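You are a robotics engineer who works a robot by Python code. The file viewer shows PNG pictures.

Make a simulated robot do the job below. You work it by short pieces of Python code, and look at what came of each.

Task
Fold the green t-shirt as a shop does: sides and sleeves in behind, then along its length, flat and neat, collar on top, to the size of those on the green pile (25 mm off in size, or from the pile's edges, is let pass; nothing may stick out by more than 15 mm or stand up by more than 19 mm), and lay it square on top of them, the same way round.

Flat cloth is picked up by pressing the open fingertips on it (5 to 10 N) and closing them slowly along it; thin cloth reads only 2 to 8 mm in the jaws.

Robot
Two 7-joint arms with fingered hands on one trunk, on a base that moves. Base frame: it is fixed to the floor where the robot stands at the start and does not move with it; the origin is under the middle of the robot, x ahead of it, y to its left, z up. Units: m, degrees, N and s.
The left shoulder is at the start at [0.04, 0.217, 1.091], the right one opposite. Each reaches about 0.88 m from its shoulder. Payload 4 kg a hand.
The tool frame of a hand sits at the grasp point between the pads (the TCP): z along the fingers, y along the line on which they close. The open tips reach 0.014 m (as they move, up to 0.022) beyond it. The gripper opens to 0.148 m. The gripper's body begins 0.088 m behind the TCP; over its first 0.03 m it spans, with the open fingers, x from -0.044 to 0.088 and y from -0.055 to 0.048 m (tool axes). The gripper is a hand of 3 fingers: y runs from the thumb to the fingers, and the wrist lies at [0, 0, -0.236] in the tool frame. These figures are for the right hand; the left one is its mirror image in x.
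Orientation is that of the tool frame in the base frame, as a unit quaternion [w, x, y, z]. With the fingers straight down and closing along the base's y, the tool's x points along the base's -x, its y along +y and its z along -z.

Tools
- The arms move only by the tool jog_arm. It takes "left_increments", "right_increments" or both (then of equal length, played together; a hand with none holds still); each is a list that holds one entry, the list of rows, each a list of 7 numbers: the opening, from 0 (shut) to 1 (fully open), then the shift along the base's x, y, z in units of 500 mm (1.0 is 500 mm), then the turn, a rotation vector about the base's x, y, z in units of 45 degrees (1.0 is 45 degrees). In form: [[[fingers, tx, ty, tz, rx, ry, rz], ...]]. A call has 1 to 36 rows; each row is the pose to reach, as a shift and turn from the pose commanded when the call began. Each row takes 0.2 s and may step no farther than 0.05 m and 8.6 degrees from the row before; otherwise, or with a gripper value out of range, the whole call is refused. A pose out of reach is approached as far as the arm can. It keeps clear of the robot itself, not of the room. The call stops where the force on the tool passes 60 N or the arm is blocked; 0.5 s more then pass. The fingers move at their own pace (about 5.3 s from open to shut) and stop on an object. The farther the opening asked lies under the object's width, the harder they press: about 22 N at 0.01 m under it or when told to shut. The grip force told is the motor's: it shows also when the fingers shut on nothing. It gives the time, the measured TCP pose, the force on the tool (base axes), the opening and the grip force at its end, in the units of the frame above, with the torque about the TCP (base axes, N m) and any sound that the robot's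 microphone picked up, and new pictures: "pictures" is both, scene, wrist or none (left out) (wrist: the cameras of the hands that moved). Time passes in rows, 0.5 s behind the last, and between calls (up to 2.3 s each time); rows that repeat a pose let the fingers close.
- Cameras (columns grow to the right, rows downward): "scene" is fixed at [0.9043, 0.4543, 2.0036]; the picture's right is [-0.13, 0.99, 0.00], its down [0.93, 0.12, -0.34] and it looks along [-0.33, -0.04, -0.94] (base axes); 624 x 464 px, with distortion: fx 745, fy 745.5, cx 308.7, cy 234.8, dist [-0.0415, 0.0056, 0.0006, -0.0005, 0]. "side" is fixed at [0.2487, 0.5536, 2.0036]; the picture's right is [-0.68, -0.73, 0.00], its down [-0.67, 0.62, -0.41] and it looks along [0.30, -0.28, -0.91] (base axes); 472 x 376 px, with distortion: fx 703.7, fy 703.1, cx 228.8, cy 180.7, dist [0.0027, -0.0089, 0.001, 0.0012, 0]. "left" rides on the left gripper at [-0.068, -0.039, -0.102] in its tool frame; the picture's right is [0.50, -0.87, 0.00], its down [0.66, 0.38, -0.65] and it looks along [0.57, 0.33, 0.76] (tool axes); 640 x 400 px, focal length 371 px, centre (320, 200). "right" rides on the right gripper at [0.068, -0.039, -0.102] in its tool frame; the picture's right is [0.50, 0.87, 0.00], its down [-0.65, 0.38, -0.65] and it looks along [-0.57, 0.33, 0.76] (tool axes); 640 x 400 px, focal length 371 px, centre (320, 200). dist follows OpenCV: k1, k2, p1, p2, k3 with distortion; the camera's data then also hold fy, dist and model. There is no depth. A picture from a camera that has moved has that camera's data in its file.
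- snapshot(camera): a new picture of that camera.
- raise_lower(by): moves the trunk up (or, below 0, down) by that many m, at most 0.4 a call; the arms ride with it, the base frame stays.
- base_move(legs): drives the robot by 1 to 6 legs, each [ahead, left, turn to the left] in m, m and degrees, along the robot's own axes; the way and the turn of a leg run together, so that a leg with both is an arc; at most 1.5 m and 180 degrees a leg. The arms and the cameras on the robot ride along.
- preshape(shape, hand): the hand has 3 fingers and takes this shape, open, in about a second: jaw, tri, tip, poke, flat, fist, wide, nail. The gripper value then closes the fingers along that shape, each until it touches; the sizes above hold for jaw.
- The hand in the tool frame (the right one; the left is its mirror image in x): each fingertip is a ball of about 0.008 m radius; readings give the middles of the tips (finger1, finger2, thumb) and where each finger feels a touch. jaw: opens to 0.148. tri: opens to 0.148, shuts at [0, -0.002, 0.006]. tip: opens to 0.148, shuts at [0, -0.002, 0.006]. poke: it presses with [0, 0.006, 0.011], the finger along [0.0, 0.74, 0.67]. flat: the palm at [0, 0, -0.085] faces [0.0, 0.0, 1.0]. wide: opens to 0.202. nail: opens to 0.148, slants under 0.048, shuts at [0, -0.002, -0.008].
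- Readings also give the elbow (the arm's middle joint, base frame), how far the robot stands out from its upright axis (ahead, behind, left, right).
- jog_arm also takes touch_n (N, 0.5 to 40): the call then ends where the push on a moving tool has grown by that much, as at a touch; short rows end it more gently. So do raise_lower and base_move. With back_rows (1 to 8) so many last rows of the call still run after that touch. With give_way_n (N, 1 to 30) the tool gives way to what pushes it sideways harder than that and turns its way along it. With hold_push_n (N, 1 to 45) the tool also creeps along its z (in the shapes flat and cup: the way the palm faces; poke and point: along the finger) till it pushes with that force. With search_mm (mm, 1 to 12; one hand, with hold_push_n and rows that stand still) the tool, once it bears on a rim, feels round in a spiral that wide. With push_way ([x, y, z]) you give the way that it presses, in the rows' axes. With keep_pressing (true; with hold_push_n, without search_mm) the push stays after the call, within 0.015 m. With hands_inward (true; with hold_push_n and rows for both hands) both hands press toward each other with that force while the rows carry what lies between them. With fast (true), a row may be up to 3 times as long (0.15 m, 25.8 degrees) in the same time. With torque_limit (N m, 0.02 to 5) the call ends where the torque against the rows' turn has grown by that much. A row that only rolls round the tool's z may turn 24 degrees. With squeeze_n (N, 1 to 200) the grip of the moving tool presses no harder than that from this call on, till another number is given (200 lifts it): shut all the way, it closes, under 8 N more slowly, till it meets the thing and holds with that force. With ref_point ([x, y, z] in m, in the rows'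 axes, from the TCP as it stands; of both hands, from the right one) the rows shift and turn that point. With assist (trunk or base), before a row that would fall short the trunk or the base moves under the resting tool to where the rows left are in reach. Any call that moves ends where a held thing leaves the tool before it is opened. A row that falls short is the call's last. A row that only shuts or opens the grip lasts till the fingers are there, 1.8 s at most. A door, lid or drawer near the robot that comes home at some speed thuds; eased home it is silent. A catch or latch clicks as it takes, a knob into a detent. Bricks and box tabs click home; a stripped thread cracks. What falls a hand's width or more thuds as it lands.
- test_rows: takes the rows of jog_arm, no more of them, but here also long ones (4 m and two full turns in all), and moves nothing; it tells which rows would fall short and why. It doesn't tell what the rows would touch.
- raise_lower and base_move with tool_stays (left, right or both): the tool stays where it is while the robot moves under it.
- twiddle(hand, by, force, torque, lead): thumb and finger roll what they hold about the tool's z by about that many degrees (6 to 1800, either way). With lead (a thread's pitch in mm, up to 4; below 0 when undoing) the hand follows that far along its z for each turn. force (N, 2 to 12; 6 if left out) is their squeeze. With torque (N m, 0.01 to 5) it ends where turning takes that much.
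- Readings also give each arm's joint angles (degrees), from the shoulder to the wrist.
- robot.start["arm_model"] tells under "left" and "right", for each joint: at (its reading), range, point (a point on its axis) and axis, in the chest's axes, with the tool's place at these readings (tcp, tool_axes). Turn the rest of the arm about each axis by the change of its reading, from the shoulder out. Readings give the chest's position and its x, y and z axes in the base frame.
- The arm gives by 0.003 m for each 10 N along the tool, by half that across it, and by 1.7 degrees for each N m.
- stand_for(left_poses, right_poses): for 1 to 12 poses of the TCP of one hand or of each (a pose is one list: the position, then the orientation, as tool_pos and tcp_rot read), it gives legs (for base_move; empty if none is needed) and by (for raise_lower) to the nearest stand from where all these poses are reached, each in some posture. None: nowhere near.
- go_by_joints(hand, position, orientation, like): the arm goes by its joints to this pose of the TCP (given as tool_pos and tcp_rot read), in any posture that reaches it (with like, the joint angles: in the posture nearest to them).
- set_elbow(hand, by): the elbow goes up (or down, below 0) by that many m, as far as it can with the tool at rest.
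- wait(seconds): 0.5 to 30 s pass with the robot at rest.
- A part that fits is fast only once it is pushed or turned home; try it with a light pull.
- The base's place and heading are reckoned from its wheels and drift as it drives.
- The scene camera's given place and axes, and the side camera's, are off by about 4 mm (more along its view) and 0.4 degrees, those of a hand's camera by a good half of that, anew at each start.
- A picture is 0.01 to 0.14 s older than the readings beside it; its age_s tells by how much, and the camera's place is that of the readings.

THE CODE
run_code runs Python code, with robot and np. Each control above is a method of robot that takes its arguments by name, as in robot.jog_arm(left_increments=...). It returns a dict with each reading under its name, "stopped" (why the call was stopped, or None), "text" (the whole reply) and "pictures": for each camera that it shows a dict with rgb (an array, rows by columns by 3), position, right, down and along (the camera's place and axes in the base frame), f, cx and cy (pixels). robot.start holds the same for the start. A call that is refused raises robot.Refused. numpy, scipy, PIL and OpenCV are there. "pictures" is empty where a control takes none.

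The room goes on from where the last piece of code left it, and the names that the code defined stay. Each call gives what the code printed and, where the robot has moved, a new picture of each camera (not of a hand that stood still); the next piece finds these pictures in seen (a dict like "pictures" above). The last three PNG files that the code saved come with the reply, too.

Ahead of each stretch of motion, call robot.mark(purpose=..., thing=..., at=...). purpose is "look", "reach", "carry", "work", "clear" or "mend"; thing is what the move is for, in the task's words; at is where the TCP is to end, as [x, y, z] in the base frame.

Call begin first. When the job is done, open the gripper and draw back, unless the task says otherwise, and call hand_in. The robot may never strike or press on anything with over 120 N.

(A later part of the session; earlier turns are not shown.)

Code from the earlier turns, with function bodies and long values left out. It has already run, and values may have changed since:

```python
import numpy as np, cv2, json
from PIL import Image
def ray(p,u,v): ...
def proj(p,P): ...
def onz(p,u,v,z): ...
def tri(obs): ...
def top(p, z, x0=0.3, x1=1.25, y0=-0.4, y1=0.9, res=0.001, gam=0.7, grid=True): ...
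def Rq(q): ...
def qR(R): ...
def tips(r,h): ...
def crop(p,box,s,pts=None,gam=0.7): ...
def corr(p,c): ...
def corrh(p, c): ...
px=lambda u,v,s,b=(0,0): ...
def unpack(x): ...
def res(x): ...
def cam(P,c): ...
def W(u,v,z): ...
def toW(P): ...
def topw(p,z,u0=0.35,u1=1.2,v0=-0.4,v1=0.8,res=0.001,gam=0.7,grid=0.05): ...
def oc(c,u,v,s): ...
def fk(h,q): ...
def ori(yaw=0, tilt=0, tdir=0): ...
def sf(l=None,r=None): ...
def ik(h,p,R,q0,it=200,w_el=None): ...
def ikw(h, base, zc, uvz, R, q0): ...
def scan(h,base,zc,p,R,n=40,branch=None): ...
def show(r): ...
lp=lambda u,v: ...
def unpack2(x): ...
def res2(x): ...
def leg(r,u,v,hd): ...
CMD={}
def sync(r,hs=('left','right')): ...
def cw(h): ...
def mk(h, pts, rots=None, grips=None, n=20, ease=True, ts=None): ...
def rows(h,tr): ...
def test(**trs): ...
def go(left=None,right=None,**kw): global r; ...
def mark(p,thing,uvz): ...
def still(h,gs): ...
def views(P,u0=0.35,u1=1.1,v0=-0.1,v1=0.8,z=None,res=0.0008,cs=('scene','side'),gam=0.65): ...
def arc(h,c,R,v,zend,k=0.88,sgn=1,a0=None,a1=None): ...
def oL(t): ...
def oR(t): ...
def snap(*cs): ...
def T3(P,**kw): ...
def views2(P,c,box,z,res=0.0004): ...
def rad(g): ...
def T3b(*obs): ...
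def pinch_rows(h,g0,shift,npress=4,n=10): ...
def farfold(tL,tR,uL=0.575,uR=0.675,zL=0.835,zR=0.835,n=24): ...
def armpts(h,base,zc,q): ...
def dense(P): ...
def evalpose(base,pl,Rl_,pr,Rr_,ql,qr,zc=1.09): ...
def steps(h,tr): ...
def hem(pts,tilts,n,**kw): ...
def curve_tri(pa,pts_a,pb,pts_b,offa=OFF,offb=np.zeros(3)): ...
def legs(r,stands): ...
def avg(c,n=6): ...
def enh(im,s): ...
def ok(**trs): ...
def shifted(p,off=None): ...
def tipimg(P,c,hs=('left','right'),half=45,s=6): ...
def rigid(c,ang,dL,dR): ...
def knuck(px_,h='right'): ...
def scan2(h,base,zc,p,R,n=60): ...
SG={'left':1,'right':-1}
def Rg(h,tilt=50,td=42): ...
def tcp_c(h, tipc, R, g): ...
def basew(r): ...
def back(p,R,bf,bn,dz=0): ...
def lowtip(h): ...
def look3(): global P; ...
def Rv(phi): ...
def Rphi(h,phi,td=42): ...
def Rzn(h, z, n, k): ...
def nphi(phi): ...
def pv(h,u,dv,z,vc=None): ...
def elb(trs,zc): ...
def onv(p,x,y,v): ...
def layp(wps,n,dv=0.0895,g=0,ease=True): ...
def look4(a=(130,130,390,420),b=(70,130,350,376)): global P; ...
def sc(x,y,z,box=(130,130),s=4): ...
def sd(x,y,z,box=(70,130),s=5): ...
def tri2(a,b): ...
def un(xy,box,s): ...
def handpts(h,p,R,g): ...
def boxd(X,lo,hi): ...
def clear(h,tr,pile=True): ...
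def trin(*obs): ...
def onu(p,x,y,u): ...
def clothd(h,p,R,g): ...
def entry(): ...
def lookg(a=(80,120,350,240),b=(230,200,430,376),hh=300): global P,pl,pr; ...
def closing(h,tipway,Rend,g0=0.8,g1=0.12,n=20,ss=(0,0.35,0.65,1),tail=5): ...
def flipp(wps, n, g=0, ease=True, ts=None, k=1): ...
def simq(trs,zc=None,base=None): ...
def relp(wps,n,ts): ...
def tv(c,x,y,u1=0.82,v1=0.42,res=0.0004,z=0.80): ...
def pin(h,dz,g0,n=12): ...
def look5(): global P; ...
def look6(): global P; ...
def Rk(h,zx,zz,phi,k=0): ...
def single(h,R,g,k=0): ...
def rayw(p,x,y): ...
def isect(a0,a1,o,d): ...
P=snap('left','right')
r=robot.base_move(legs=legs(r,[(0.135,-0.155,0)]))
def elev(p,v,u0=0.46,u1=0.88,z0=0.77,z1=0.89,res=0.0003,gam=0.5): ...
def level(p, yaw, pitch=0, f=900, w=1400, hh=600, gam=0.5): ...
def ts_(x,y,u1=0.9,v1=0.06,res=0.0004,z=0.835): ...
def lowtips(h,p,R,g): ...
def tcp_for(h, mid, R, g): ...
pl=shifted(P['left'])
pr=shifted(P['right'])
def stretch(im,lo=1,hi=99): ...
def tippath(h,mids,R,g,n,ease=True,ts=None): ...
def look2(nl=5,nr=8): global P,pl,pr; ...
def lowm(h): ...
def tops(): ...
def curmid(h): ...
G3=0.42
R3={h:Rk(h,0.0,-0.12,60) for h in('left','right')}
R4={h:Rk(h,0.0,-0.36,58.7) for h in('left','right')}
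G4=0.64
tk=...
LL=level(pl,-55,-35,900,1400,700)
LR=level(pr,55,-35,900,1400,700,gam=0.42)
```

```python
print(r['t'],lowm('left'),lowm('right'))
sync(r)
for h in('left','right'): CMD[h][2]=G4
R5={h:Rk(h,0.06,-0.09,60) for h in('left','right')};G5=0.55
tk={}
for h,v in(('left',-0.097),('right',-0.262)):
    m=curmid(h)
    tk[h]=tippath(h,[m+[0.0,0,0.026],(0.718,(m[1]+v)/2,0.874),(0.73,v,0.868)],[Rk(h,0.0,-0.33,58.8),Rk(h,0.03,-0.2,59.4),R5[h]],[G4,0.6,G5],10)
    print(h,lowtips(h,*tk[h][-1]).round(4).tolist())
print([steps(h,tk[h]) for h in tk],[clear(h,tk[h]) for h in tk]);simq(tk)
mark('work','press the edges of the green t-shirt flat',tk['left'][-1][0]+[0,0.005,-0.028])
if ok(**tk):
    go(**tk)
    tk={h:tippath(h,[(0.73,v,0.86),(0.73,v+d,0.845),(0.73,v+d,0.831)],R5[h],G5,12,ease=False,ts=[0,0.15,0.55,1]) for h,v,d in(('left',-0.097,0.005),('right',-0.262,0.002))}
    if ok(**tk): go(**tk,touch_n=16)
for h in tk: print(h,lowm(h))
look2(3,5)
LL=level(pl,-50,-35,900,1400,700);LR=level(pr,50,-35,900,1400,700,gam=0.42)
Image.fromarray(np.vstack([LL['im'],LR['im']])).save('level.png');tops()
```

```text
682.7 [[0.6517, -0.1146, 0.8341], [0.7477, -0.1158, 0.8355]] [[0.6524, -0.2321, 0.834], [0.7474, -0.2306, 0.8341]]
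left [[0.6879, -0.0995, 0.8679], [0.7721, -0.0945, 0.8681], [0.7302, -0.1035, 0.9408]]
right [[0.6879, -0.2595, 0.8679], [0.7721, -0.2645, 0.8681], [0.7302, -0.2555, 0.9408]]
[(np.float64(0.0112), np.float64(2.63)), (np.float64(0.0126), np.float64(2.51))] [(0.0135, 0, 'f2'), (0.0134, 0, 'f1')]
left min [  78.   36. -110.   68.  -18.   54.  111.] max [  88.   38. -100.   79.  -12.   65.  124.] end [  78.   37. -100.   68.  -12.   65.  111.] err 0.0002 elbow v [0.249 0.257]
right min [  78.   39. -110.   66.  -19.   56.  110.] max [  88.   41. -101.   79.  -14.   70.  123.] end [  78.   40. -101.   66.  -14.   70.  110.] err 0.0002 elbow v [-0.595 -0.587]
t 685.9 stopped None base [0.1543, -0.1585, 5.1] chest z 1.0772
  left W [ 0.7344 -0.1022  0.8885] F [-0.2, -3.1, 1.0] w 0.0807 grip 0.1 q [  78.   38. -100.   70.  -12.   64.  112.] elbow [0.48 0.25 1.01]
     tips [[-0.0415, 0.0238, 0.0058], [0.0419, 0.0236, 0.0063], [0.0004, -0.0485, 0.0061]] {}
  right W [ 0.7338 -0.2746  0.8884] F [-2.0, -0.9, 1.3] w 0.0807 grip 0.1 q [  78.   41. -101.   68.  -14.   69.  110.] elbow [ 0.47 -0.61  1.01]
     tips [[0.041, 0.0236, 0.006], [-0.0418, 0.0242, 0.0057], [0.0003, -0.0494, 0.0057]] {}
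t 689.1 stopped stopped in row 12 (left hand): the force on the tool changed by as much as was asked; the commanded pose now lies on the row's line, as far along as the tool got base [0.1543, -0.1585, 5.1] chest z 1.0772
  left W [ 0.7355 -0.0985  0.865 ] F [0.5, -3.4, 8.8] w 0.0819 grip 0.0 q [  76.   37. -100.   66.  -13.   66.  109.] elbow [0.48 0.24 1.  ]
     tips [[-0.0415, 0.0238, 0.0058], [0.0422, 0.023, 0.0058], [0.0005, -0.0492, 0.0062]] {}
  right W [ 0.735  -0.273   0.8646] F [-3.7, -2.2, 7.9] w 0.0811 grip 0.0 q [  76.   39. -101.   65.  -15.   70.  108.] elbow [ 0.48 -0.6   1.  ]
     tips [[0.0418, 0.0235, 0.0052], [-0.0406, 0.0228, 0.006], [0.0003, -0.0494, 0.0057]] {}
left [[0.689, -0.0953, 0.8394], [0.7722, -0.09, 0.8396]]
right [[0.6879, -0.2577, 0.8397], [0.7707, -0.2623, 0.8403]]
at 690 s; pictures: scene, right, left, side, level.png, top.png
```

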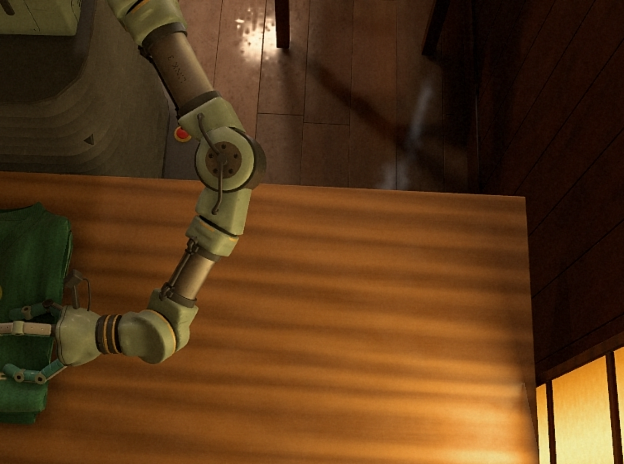

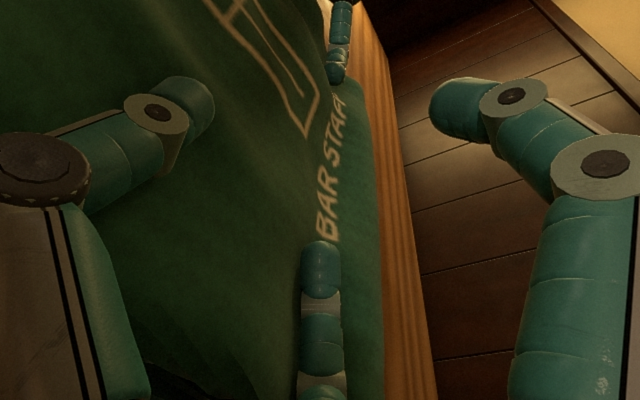

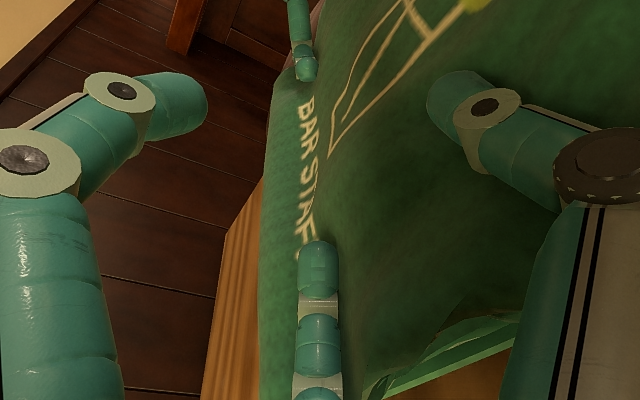

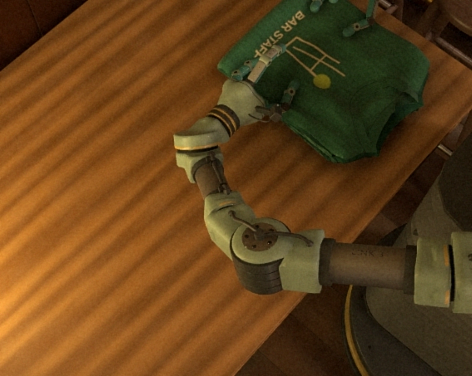

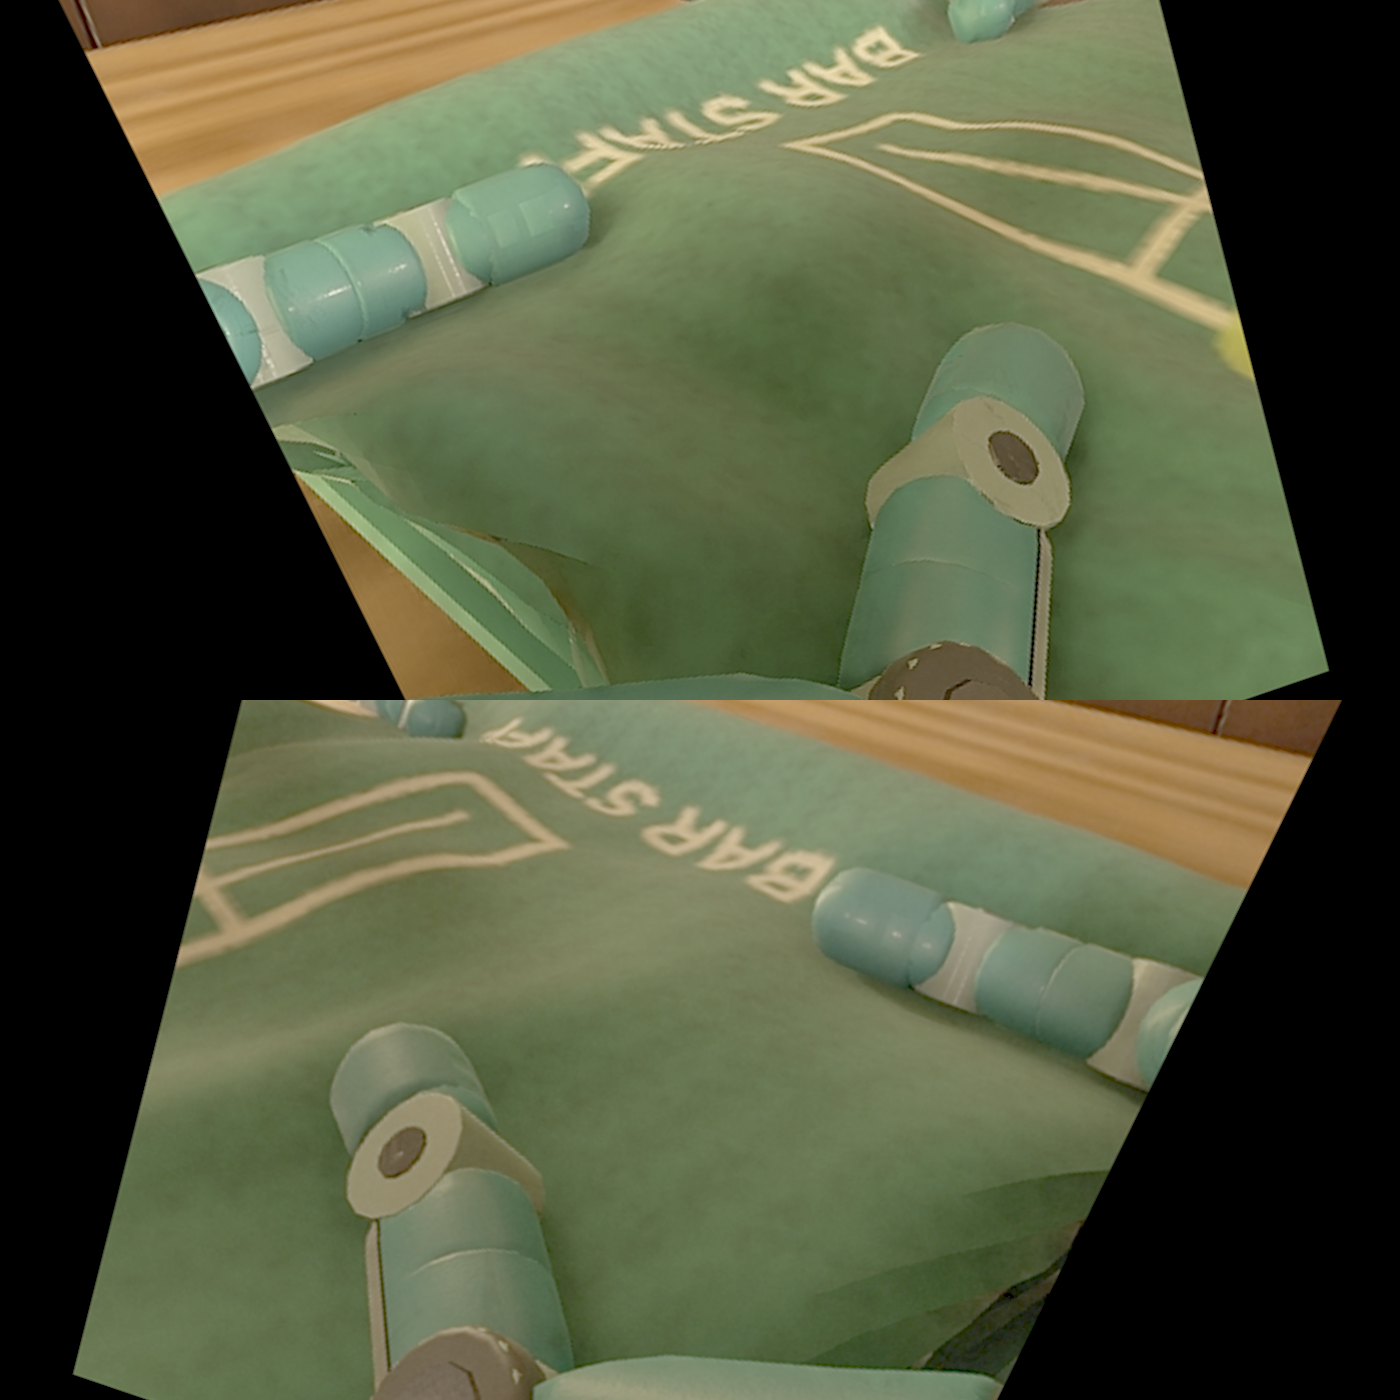

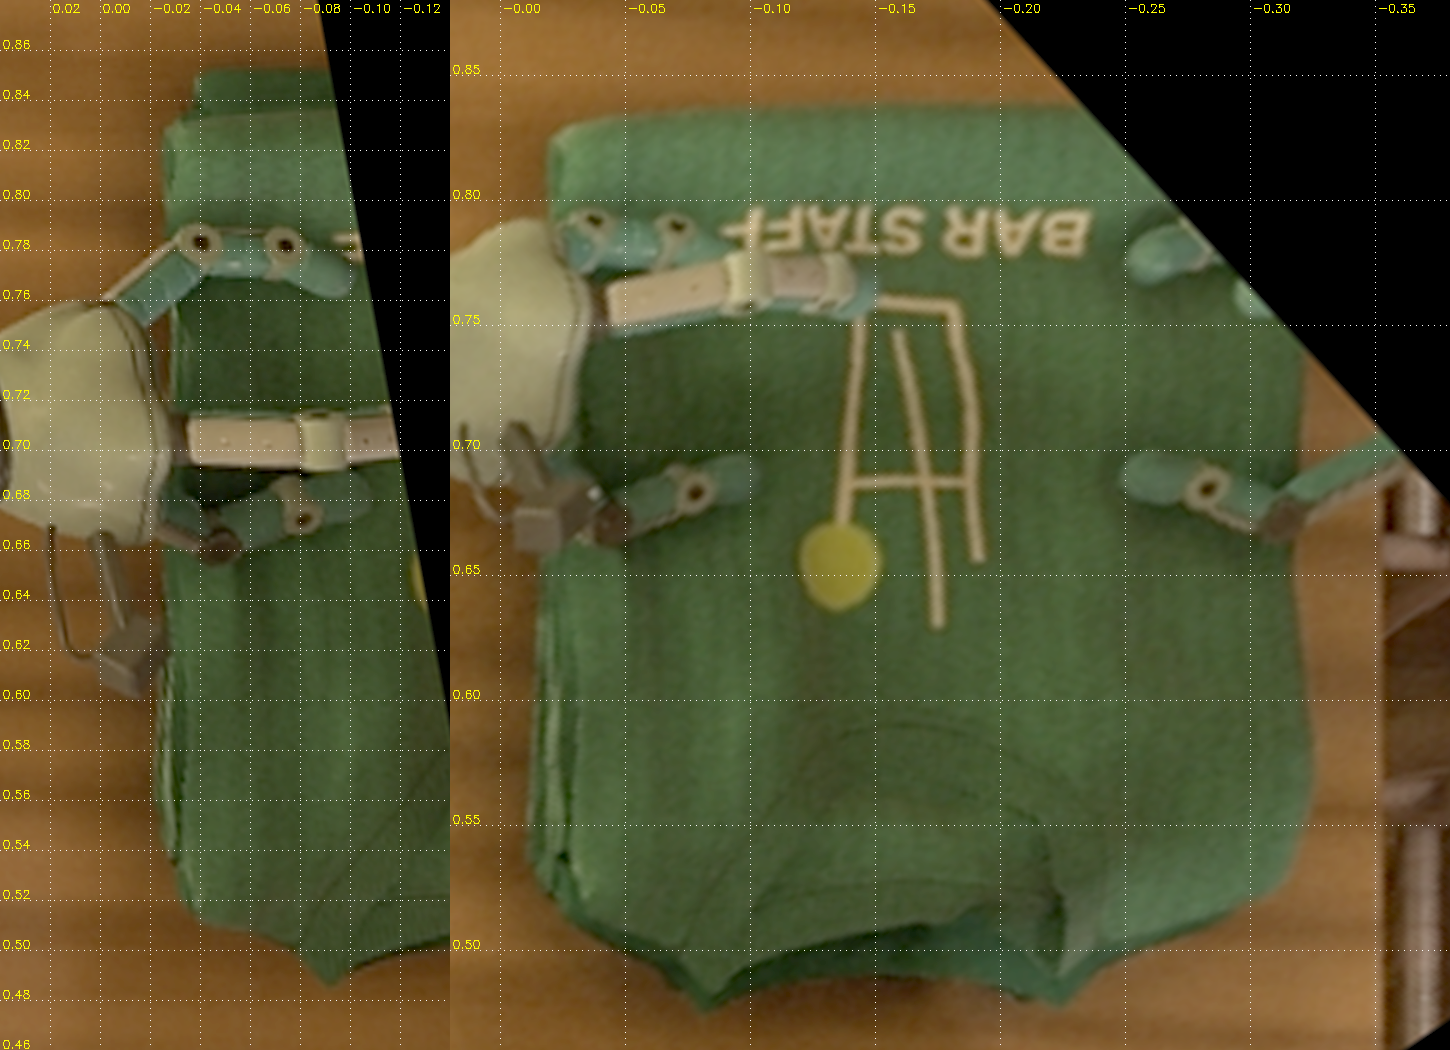

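```python
print(r['t'],lowm('left'),lowm('right'))
sync(r)
for h in('left','right'): CMD[h][2]=G5
R6={h:Rk(h,0.0,-0.27,59.2) for h in('left','right')};G6=0.36
tk={}
for h,v in(('left',-0.108),('right',-0.212)):
    m=curmid(h)
    tk[h]=tippath(h,[m+[-0.002,0,0.028],(0.66,(m[1]+v)/2,0.88),(0.578,v,0.87)],[CMD[h][1],Rk(h,0.03,-0.2,59.6),R6[h]],[G5,0.45,G6],14)
    print(h,lowtips(h,*tk[h][-1]).round(4).tolist())
print([steps(h,tk[h]) for h in tk],[clear(h,tk[h]) for h in tk]);simq(tk)
mark('work','press the collar of the green t-shirt flat',tk['left'][-1][0]+[0,0.003,-0.033])
if ok(**tk):
    go(**tk)
    tk={h:tippath(h,[(0.578,v,0.857),(0.578,v+d,0.843),(0.578,v+d,0.833)],R6[h],G6,11,ease=False,ts=[0,0.25,0.65,1]) for h,v,d in(('left',-0.108,0.003),('right',-0.212,-0.001))}
    if ok(**tk): go(**tk,touch_n=10)
for h in tk: print(h,lowm(h))
look2(3,5);tops()
```

```text
689.1 [[0.689, -0.0953, 0.8394], [0.7722, -0.09, 0.8396]] [[0.6879, -0.2577, 0.8397], [0.7707, -0.2623, 0.8403]]
left [[0.608, -0.108, 0.87], [0.548, -0.108, 0.87], [0.5781, -0.1215, 0.9202]]
right [[0.608, -0.212, 0.87], [0.548, -0.212, 0.87], [0.5781, -0.1985, 0.9202]]
[(np.float64(0.0213), np.float64(1.47)), (np.float64(0.0221), np.float64(1.4))] [(0.0232, 0, 'thumb'), (0.0231, 0, 'f1')]
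left min [  76.   36. -110.   65.  -14.   34.  110.] max [  86.   52. -100.  110.  -13.   67.  126.] end [  86.   52. -110.  110.  -14.   34.  126.] err 0.0002 elbow v [0.248 0.327]
right min [  76.   39. -110.   64.  -15.   33.  108.] max [  86.   53. -101.  110.  -13.   71.  127.] end [  86.   53. -110.  110.  -14.   33.  127.] err 0.0002 elbow v [-0.651 -0.586]
t 693.1 stopped None base [0.1543, -0.1585, 5.1] chest z 1.0772
  left W [ 0.5813 -0.1153  0.8843] F [0.5, -1.6, 1.4] w 0.0534 grip 0.0 q [  86.   53. -110.  111.  -14.   34.  126.] elbow [0.42 0.32 1.05]
     tips [[-0.0296, 0.0173, 0.0065], [0.0302, 0.0171, 0.0054], [-0.0002, -0.0349, 0.0055]] {}
  right W [ 0.5814 -0.2225  0.8848] F [-1.5, -1.1, 0.4] w 0.0534 grip 0.1 q [  85.   53. -109.  111.  -14.   33.  126.] elbow [ 0.43 -0.66  1.05]
     tips [[0.03, 0.0174, 0.0062], [-0.0308, 0.0169, 0.0064], [-0.0004, -0.0353, 0.0066]] {}
t 696.2 stopped stopped in row 11 (left hand): the force on the tool changed by as much as was asked; the commanded pose now lies on the row's line, as far along as the tool got base [0.1543, -0.1585, 5.1] chest z 1.0772
  left W [ 0.5816 -0.1129  0.8549] F [-0.5, -4.0, 8.1] w 0.0526 grip 0.0 q [  81.   53. -109.  108.  -14.   35.  122.] elbow [0.42 0.32 1.03]
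     tips [[-0.0301, 0.0179, 0.0055], [0.0288, 0.0171, 0.0054], [-0.0002, -0.0349, 0.0055]] {}
  right W [ 0.5814 -0.2232  0.8536] F [-3.0, -0.9, 7.5] w 0.0534 grip 0.1 q [  80.   52. -108.  108.  -14.   33.  122.] elbow [ 0.43 -0.66  1.03]
     tips [[0.03, 0.0174, 0.0062], [-0.0276, 0.0171, 0.0056], [-0.0004, -0.0353, 0.0066]] {}
left [[0.5469, -0.1042, 0.8367], [0.6064, -0.1043, 0.8378]]
right [[0.5466, -0.2119, 0.8344], [0.6056, -0.2121, 0.8374]]
at 696 s; pictures: scene, right, left, side, top.png
```

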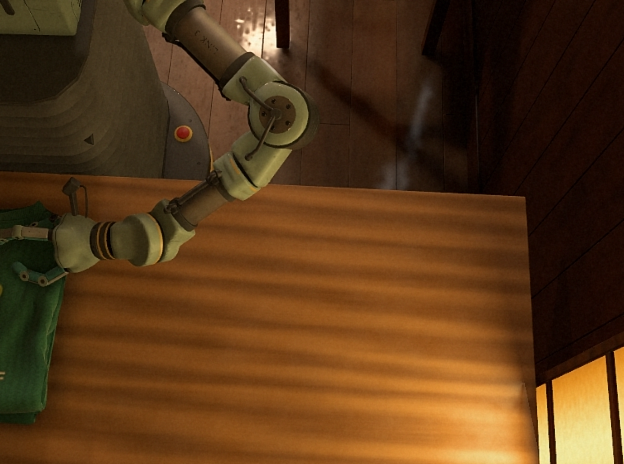

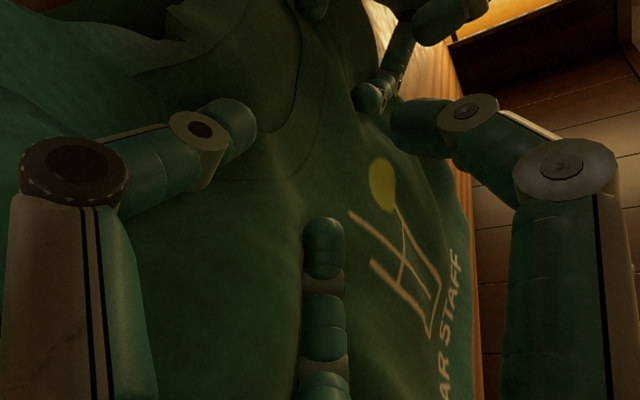

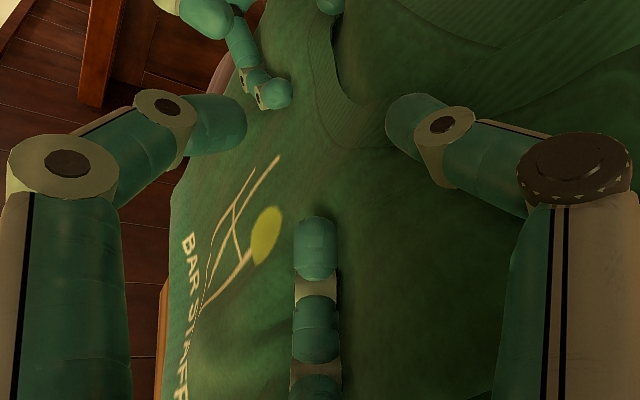

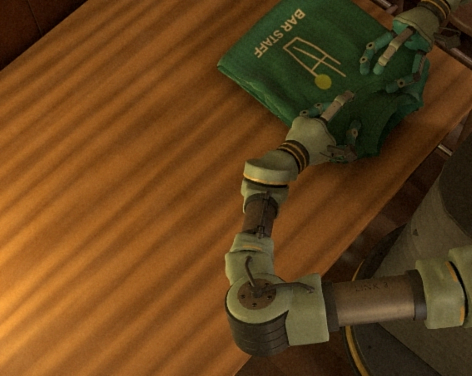

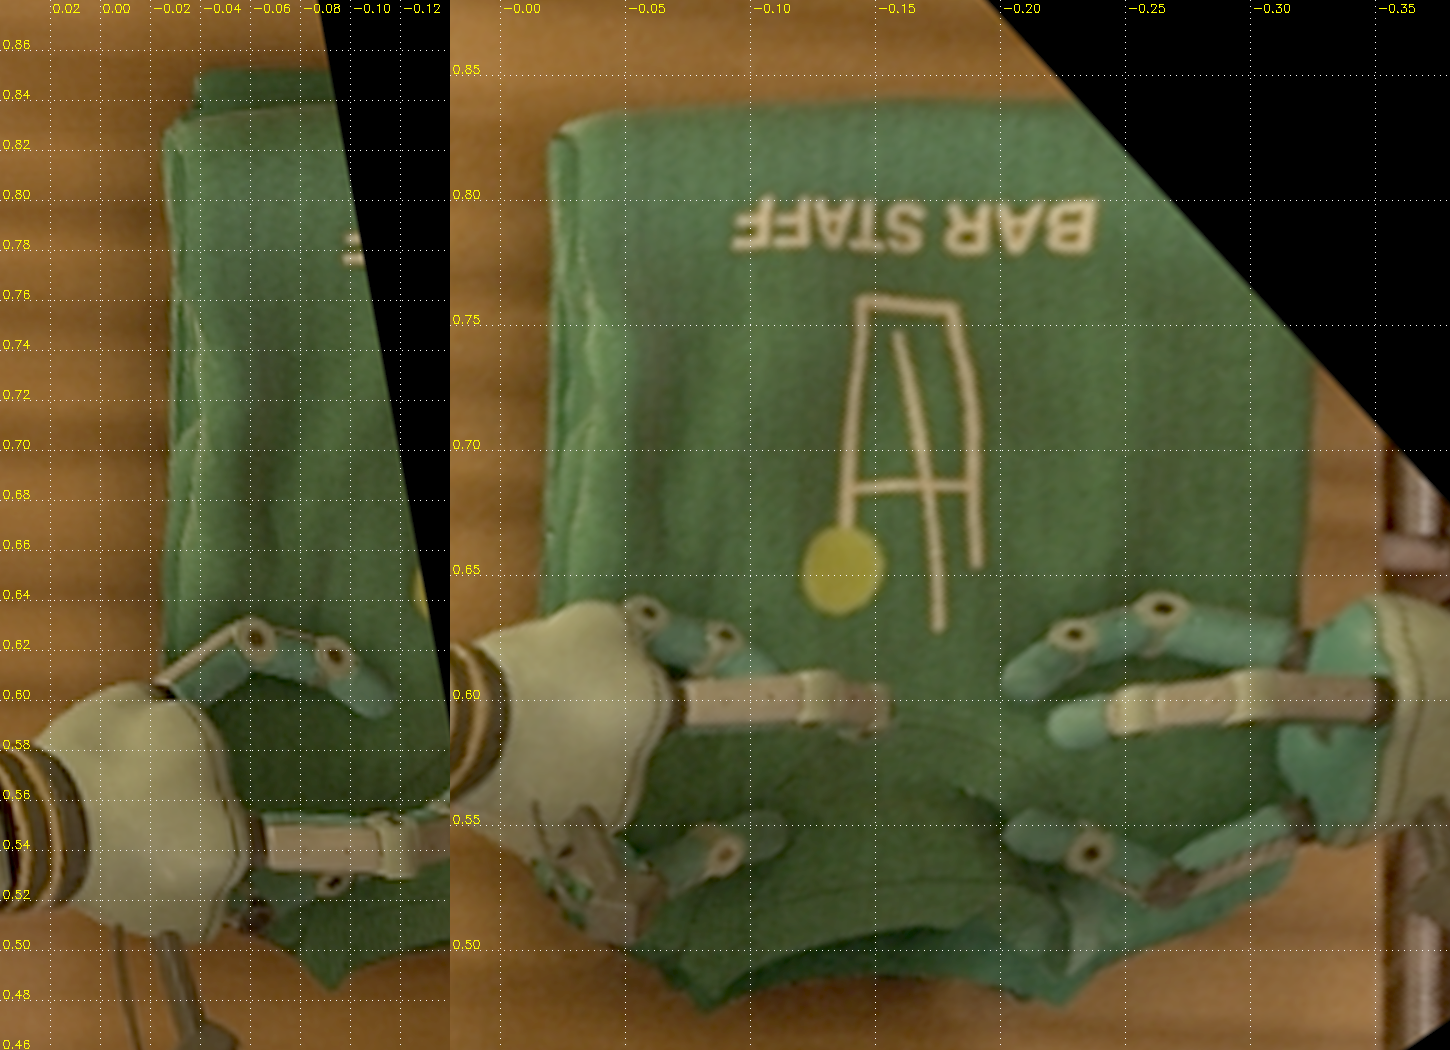

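```python
sync(r)
for h in('left','right'): CMD[h][2]=G6
tk={}
for h,v,zx in(('left',0.03,0.05),('right',-0.362,0.15)):
    p0=cw(h);s=SG[h]
    tk[h]=mk(h,[p0+[0,s*0.004,0.038],(0.555,p0[1]+(v-p0[1])*0.65,0.905),(0.528,v,0.885),(0.515,v+s*0.002,0.848)],
             [CMD[h][1],Rk(h,zx*0.5,-0.27,48),Rk(h,zx,-0.27,25),Rk(h,zx,-0.27,10)],[G6,0.45,0.5,0.5],n=20)
    print(h,[lowtips(h,*t)[0].round(3).tolist() for t in tk[h][::2]])
print([steps(h,tk[h]) for h in tk],[clear(h,tk[h]) for h in tk]);simq(tk)
mark('look','height of the green t-shirt on the pile',tk['left'][-1][0])
if ok(**tk): go(**tk)
look2(5,8)
LL=level(pl,-47,-5,1000,1400,500);LR=level(pr,45,-5,1000,1400,500,gam=0.42)
Image.fromarray(np.vstack([LL['im'],LR['im']])).save('level.png');tops();print(toW(pl['position']),toW(pr['position']))
Image.fromarray(np.vstack([elev(pl,-0.04),elev(pr,-0.31,gam=0.42)])).save('elev.png')
```

```text
left [[0.547, -0.105, 0.843], [0.547, -0.103, 0.862], [0.547, -0.1, 0.875], [0.543, -0.081, 0.878], [0.534, -0.048, 0.879], [0.524, -0.016, 0.877], [0.516, 0.015, 0.864], [0.509, 0.033, 0.846], [0.507, 0.036, 0.828], [0.507, 0.037, 0.81]]
right [[0.547, -0.212, 0.842], [0.547, -0.214, 0.862], [0.547, -0.218, 0.874], [0.543, -0.238, 0.878], [0.534, -0.273, 0.879], [0.524, -0.308, 0.877], [0.517, -0.341, 0.865], [0.509, -0.363, 0.848], [0.507, -0.366, 0.829], [0.506, -0.368, 0.81]]
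[(np.float64(0.0181), np.float64(5.73)), (np.float64(0.0192), np.float64(5.39))] [(0.0117, 19, 'thumb'), (0.0117, 19, 'thumb')]
left min [  73.   52. -110.  108.  -26.   35.   66.] max [  88.   75. -103.  112.  -14.   53.  126.] end [  73.   74. -103.  111.  -26.   52.   66.] err 0.0002 elbow v [0.326 0.399]
right min [  72.   52. -109.  108.  -24.   34.   65.] max [  87.   79. -103.  116.  -14.   46.  126.] end [  72.   78. -103.  115.  -21.   45.   65.] err 0.0002 elbow v [-0.731 -0.648]
t 700.9 stopped None base [0.1543, -0.1585, 5.1] chest z 1.0772
  left W [0.5193 0.023  0.8454] F [-0.2, -2.3, 1.8] w 0.0725 grip 0.1 q [  72.   75. -102.  111.  -26.   52.   66.] elbow [0.3  0.39 1.03]
     tips [[-0.039, 0.0215, 0.0064], [0.0385, 0.0221, 0.0064], [-0.0004, -0.0447, 0.0056]] {}
  right W [ 0.5188 -0.3737  0.8461] F [-2.3, -0.3, 0.7] w 0.0733 grip 0.1 q [  70.   78. -102.  115.  -21.   46.   65.] elbow [ 0.28 -0.74  1.04]
     tips [[0.0377, 0.0213, 0.0065], [-0.0389, 0.0215, 0.0063], [0.0001, -0.0454, 0.0056]] {}
[0.4351 0.1348 0.848 ] [ 0.4255 -0.4571  0.8468]
at 701 s; pictures: scene, right, left, side, level.png, top.png, elev.png
```

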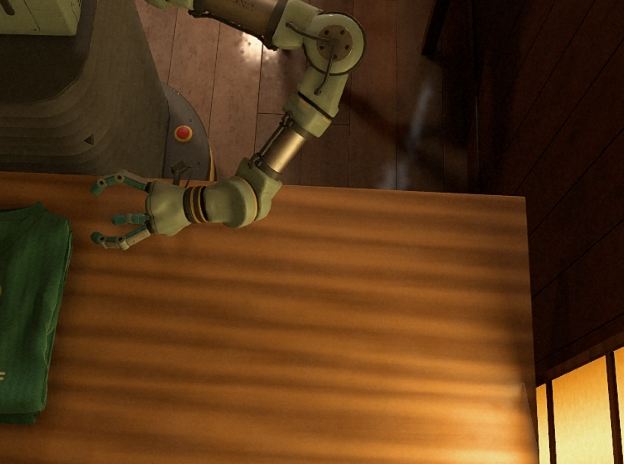

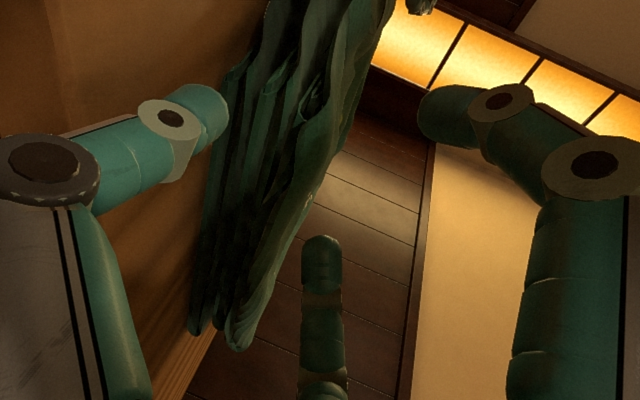

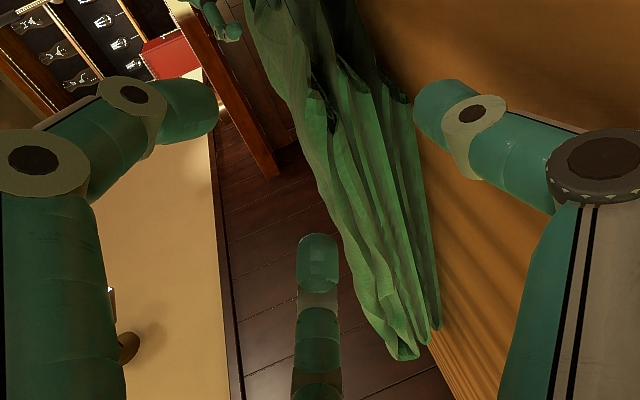

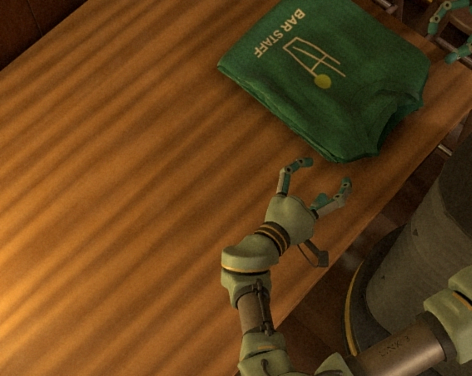

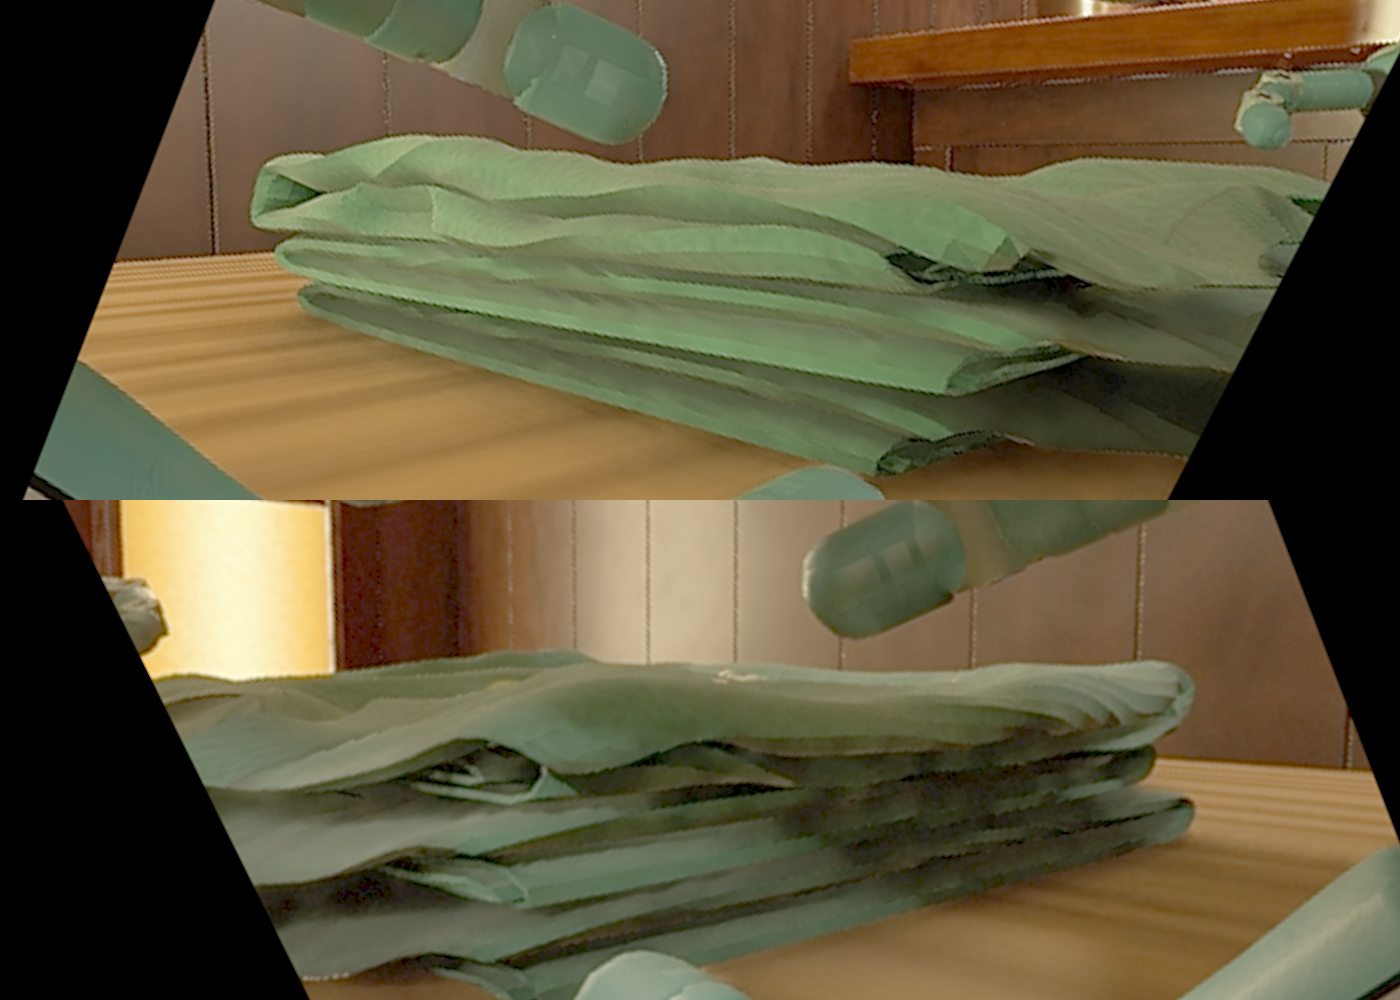

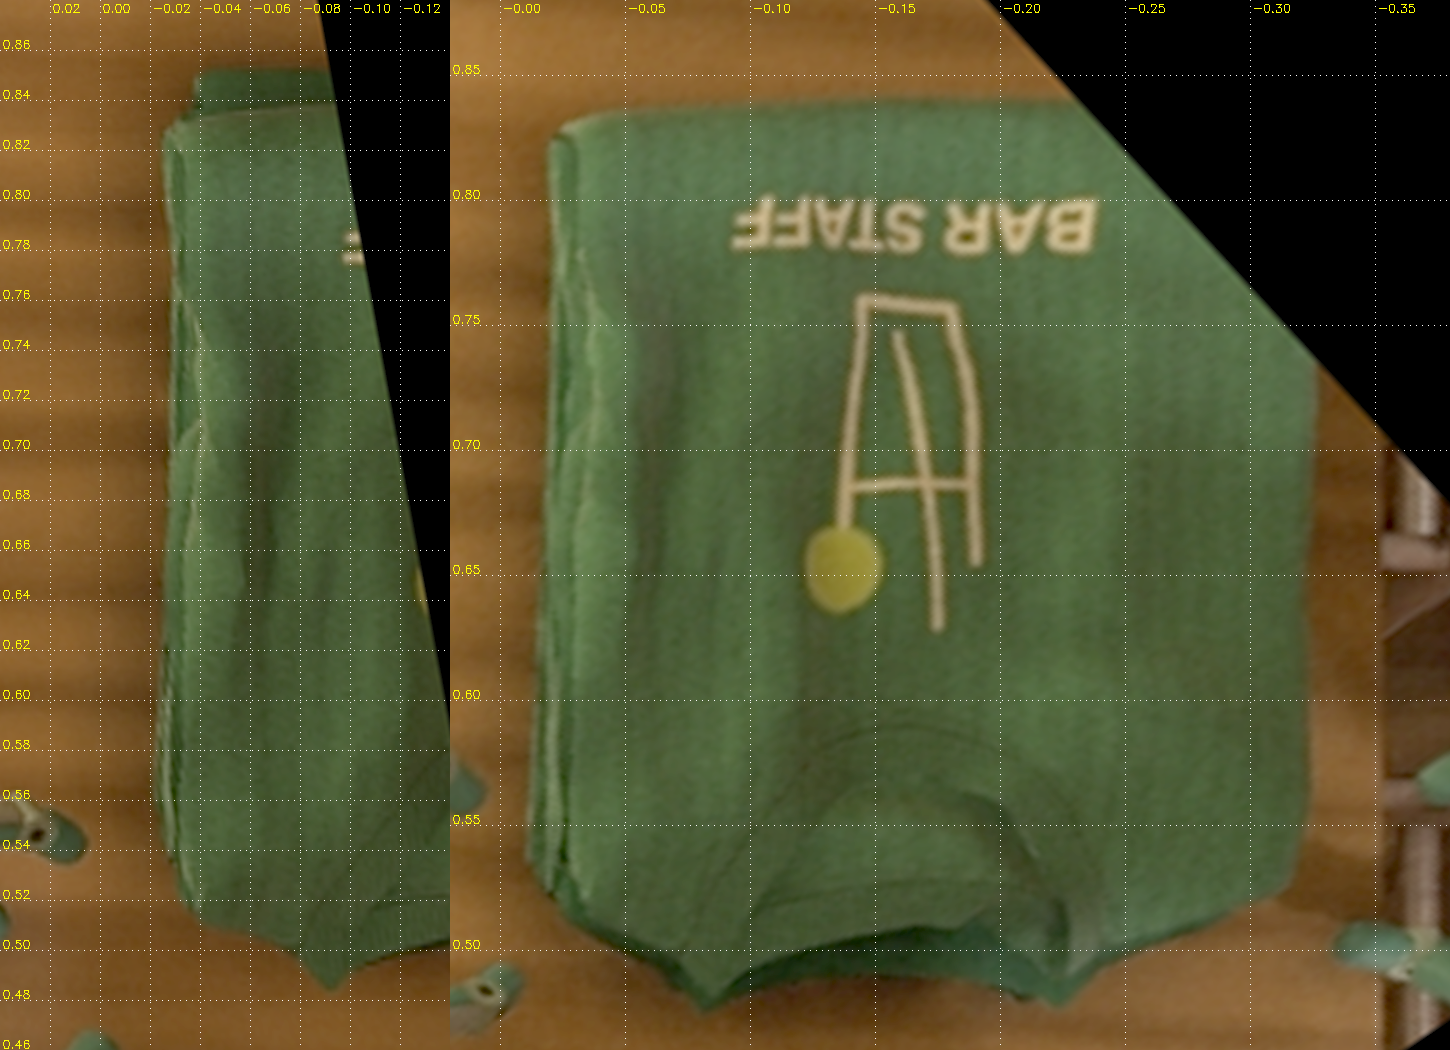

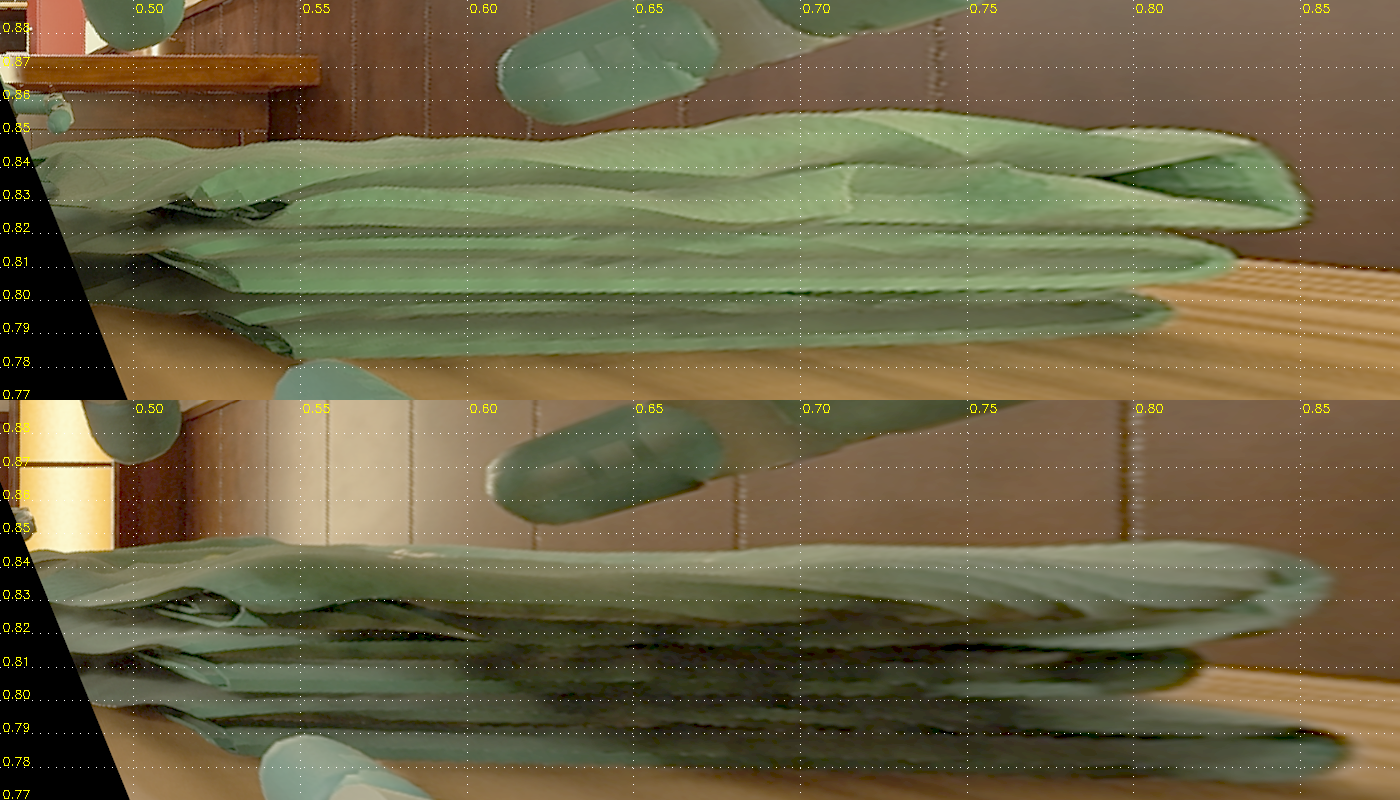

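```python
LR_before=LR;pr_before=pr
h='left';R7=Rk(h,0.03,-0.38,58.8);G7=0.13
p0=cw(h);pe=tcp_for(h,(0.731,-0.064,0.876),R7,G7)
tk={h:mk(h,[p0+[0.025,0,0.04],(0.65,0.0,0.905),pe],[Rk(h,0.05,-0.3,22),Rk(h,0.04,-0.35,45),R7],[0.42,0.25,G7],n=18)}
print([lowtips(h,*t)[0].round(3).tolist() for t in tk[h][::2]],lowtips(h,*tk[h][-1]).round(4).tolist())
print(steps(h,tk[h]),clear(h,tk[h]));simq(tk)
mark('work','press the left edge of the green t-shirt flat',pe+[0,0.01,-0.04])
if ok(**tk):
    go(**tk)
    tk={h:tippath(h,[(0.731,-0.064,0.861),(0.731,-0.054,0.844),(0.731,-0.053,0.831)],R7,G7,13,ease=False,ts=[0,0.2,0.65,1])}
    if ok(**tk): go(**tk,touch_n=12)
print(lowm(h))
look2(3,3);tops()
Image.fromarray(crop(P['left'],(0,0,640,400),2,gam=0.5)).save('hands.png')
```

```text
[[0.508, 0.037, 0.812], [0.516, 0.036, 0.837], [0.532, 0.035, 0.856], [0.563, 0.027, 0.87], [0.602, 0.012, 0.88], [0.639, -0.004, 0.886], [0.669, -0.023, 0.886], [0.694, -0.043, 0.882], [0.711, -0.059, 0.878]] [[0.7463, -0.0635, 0.876], [0.7157, -0.0645, 0.876], [0.7313, -0.0734, 0.9007]]
(np.float64(0.0218), np.float64(3.96)) (0.0199, 0, 'thumb')
left min [  74.   39. -109.   69.  -29.   52.   69.] max [  89.   75. -102.  111.  -24.   65.  123.] end [  88.   39. -109.   69.  -24.   65.  123.] err 0.0002 elbow v [0.261 0.399]
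t 704.9 stopped None base [0.1543, -0.1585, 5.1] chest z 1.0767
  left W [ 0.7354 -0.0705  0.8843] F [-0.6, -2.3, 1.2] w 0.0179 grip 0.1 q [  89.   40. -110.   70.  -23.   64.  123.] elbow [0.48 0.26 1.06]
     tips [[-0.0116, 0.0062, 0.0052], [0.012, 0.007, 0.0053], [-0.0001, -0.0173, 0.0062]] {}
  right W [ 0.519  -0.3744  0.8458] F [-2.3, -0.5, 0.4] w 0.0733 grip 0.0 q [  70.   78. -102.  115.  -21.   46.   66.] elbow [ 0.28 -0.74  1.04]
     tips [[0.0377, 0.0213, 0.0065], [-0.0389, 0.0215, 0.0063], [0.0001, -0.0454, 0.0056]] {}
t 708.8 stopped stopped in row 13 (left hand): the force on the tool changed by as much as was asked; the commanded pose now lies on the row's line, as far along as the tool got base [0.1543, -0.1585, 5.1] chest z 1.0767
  left W [ 0.7361 -0.0608  0.8478] F [-0.2, -3.5, 9.2] w 0.0183 grip 0.1 q [  84.   39. -109.   66.  -23.   67.  118.] elbow [0.48 0.25 1.04]
     tips [[-0.0151, 0.0088, 0.0063], [0.0152, 0.0083, 0.0056], [0.0003, -0.0183, 0.0055]] {}
  right W [ 0.5188 -0.3745  0.8458] F [-2.4, -0.3, 0.6] w 0.0733 grip 0.1 q [  70.   78. -102.  115.  -21.   46.   66.] elbow [ 0.28 -0.74  1.04]
     tips [[0.0377, 0.0213, 0.0065], [-0.0389, 0.0215, 0.0063], [0.0001, -0.0454, 0.0056]] {}
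[[0.7159, -0.0536, 0.8372], [0.7464, -0.0529, 0.8373]]
at 709 s; pictures: scene, left, side, top.png, hands.png
```

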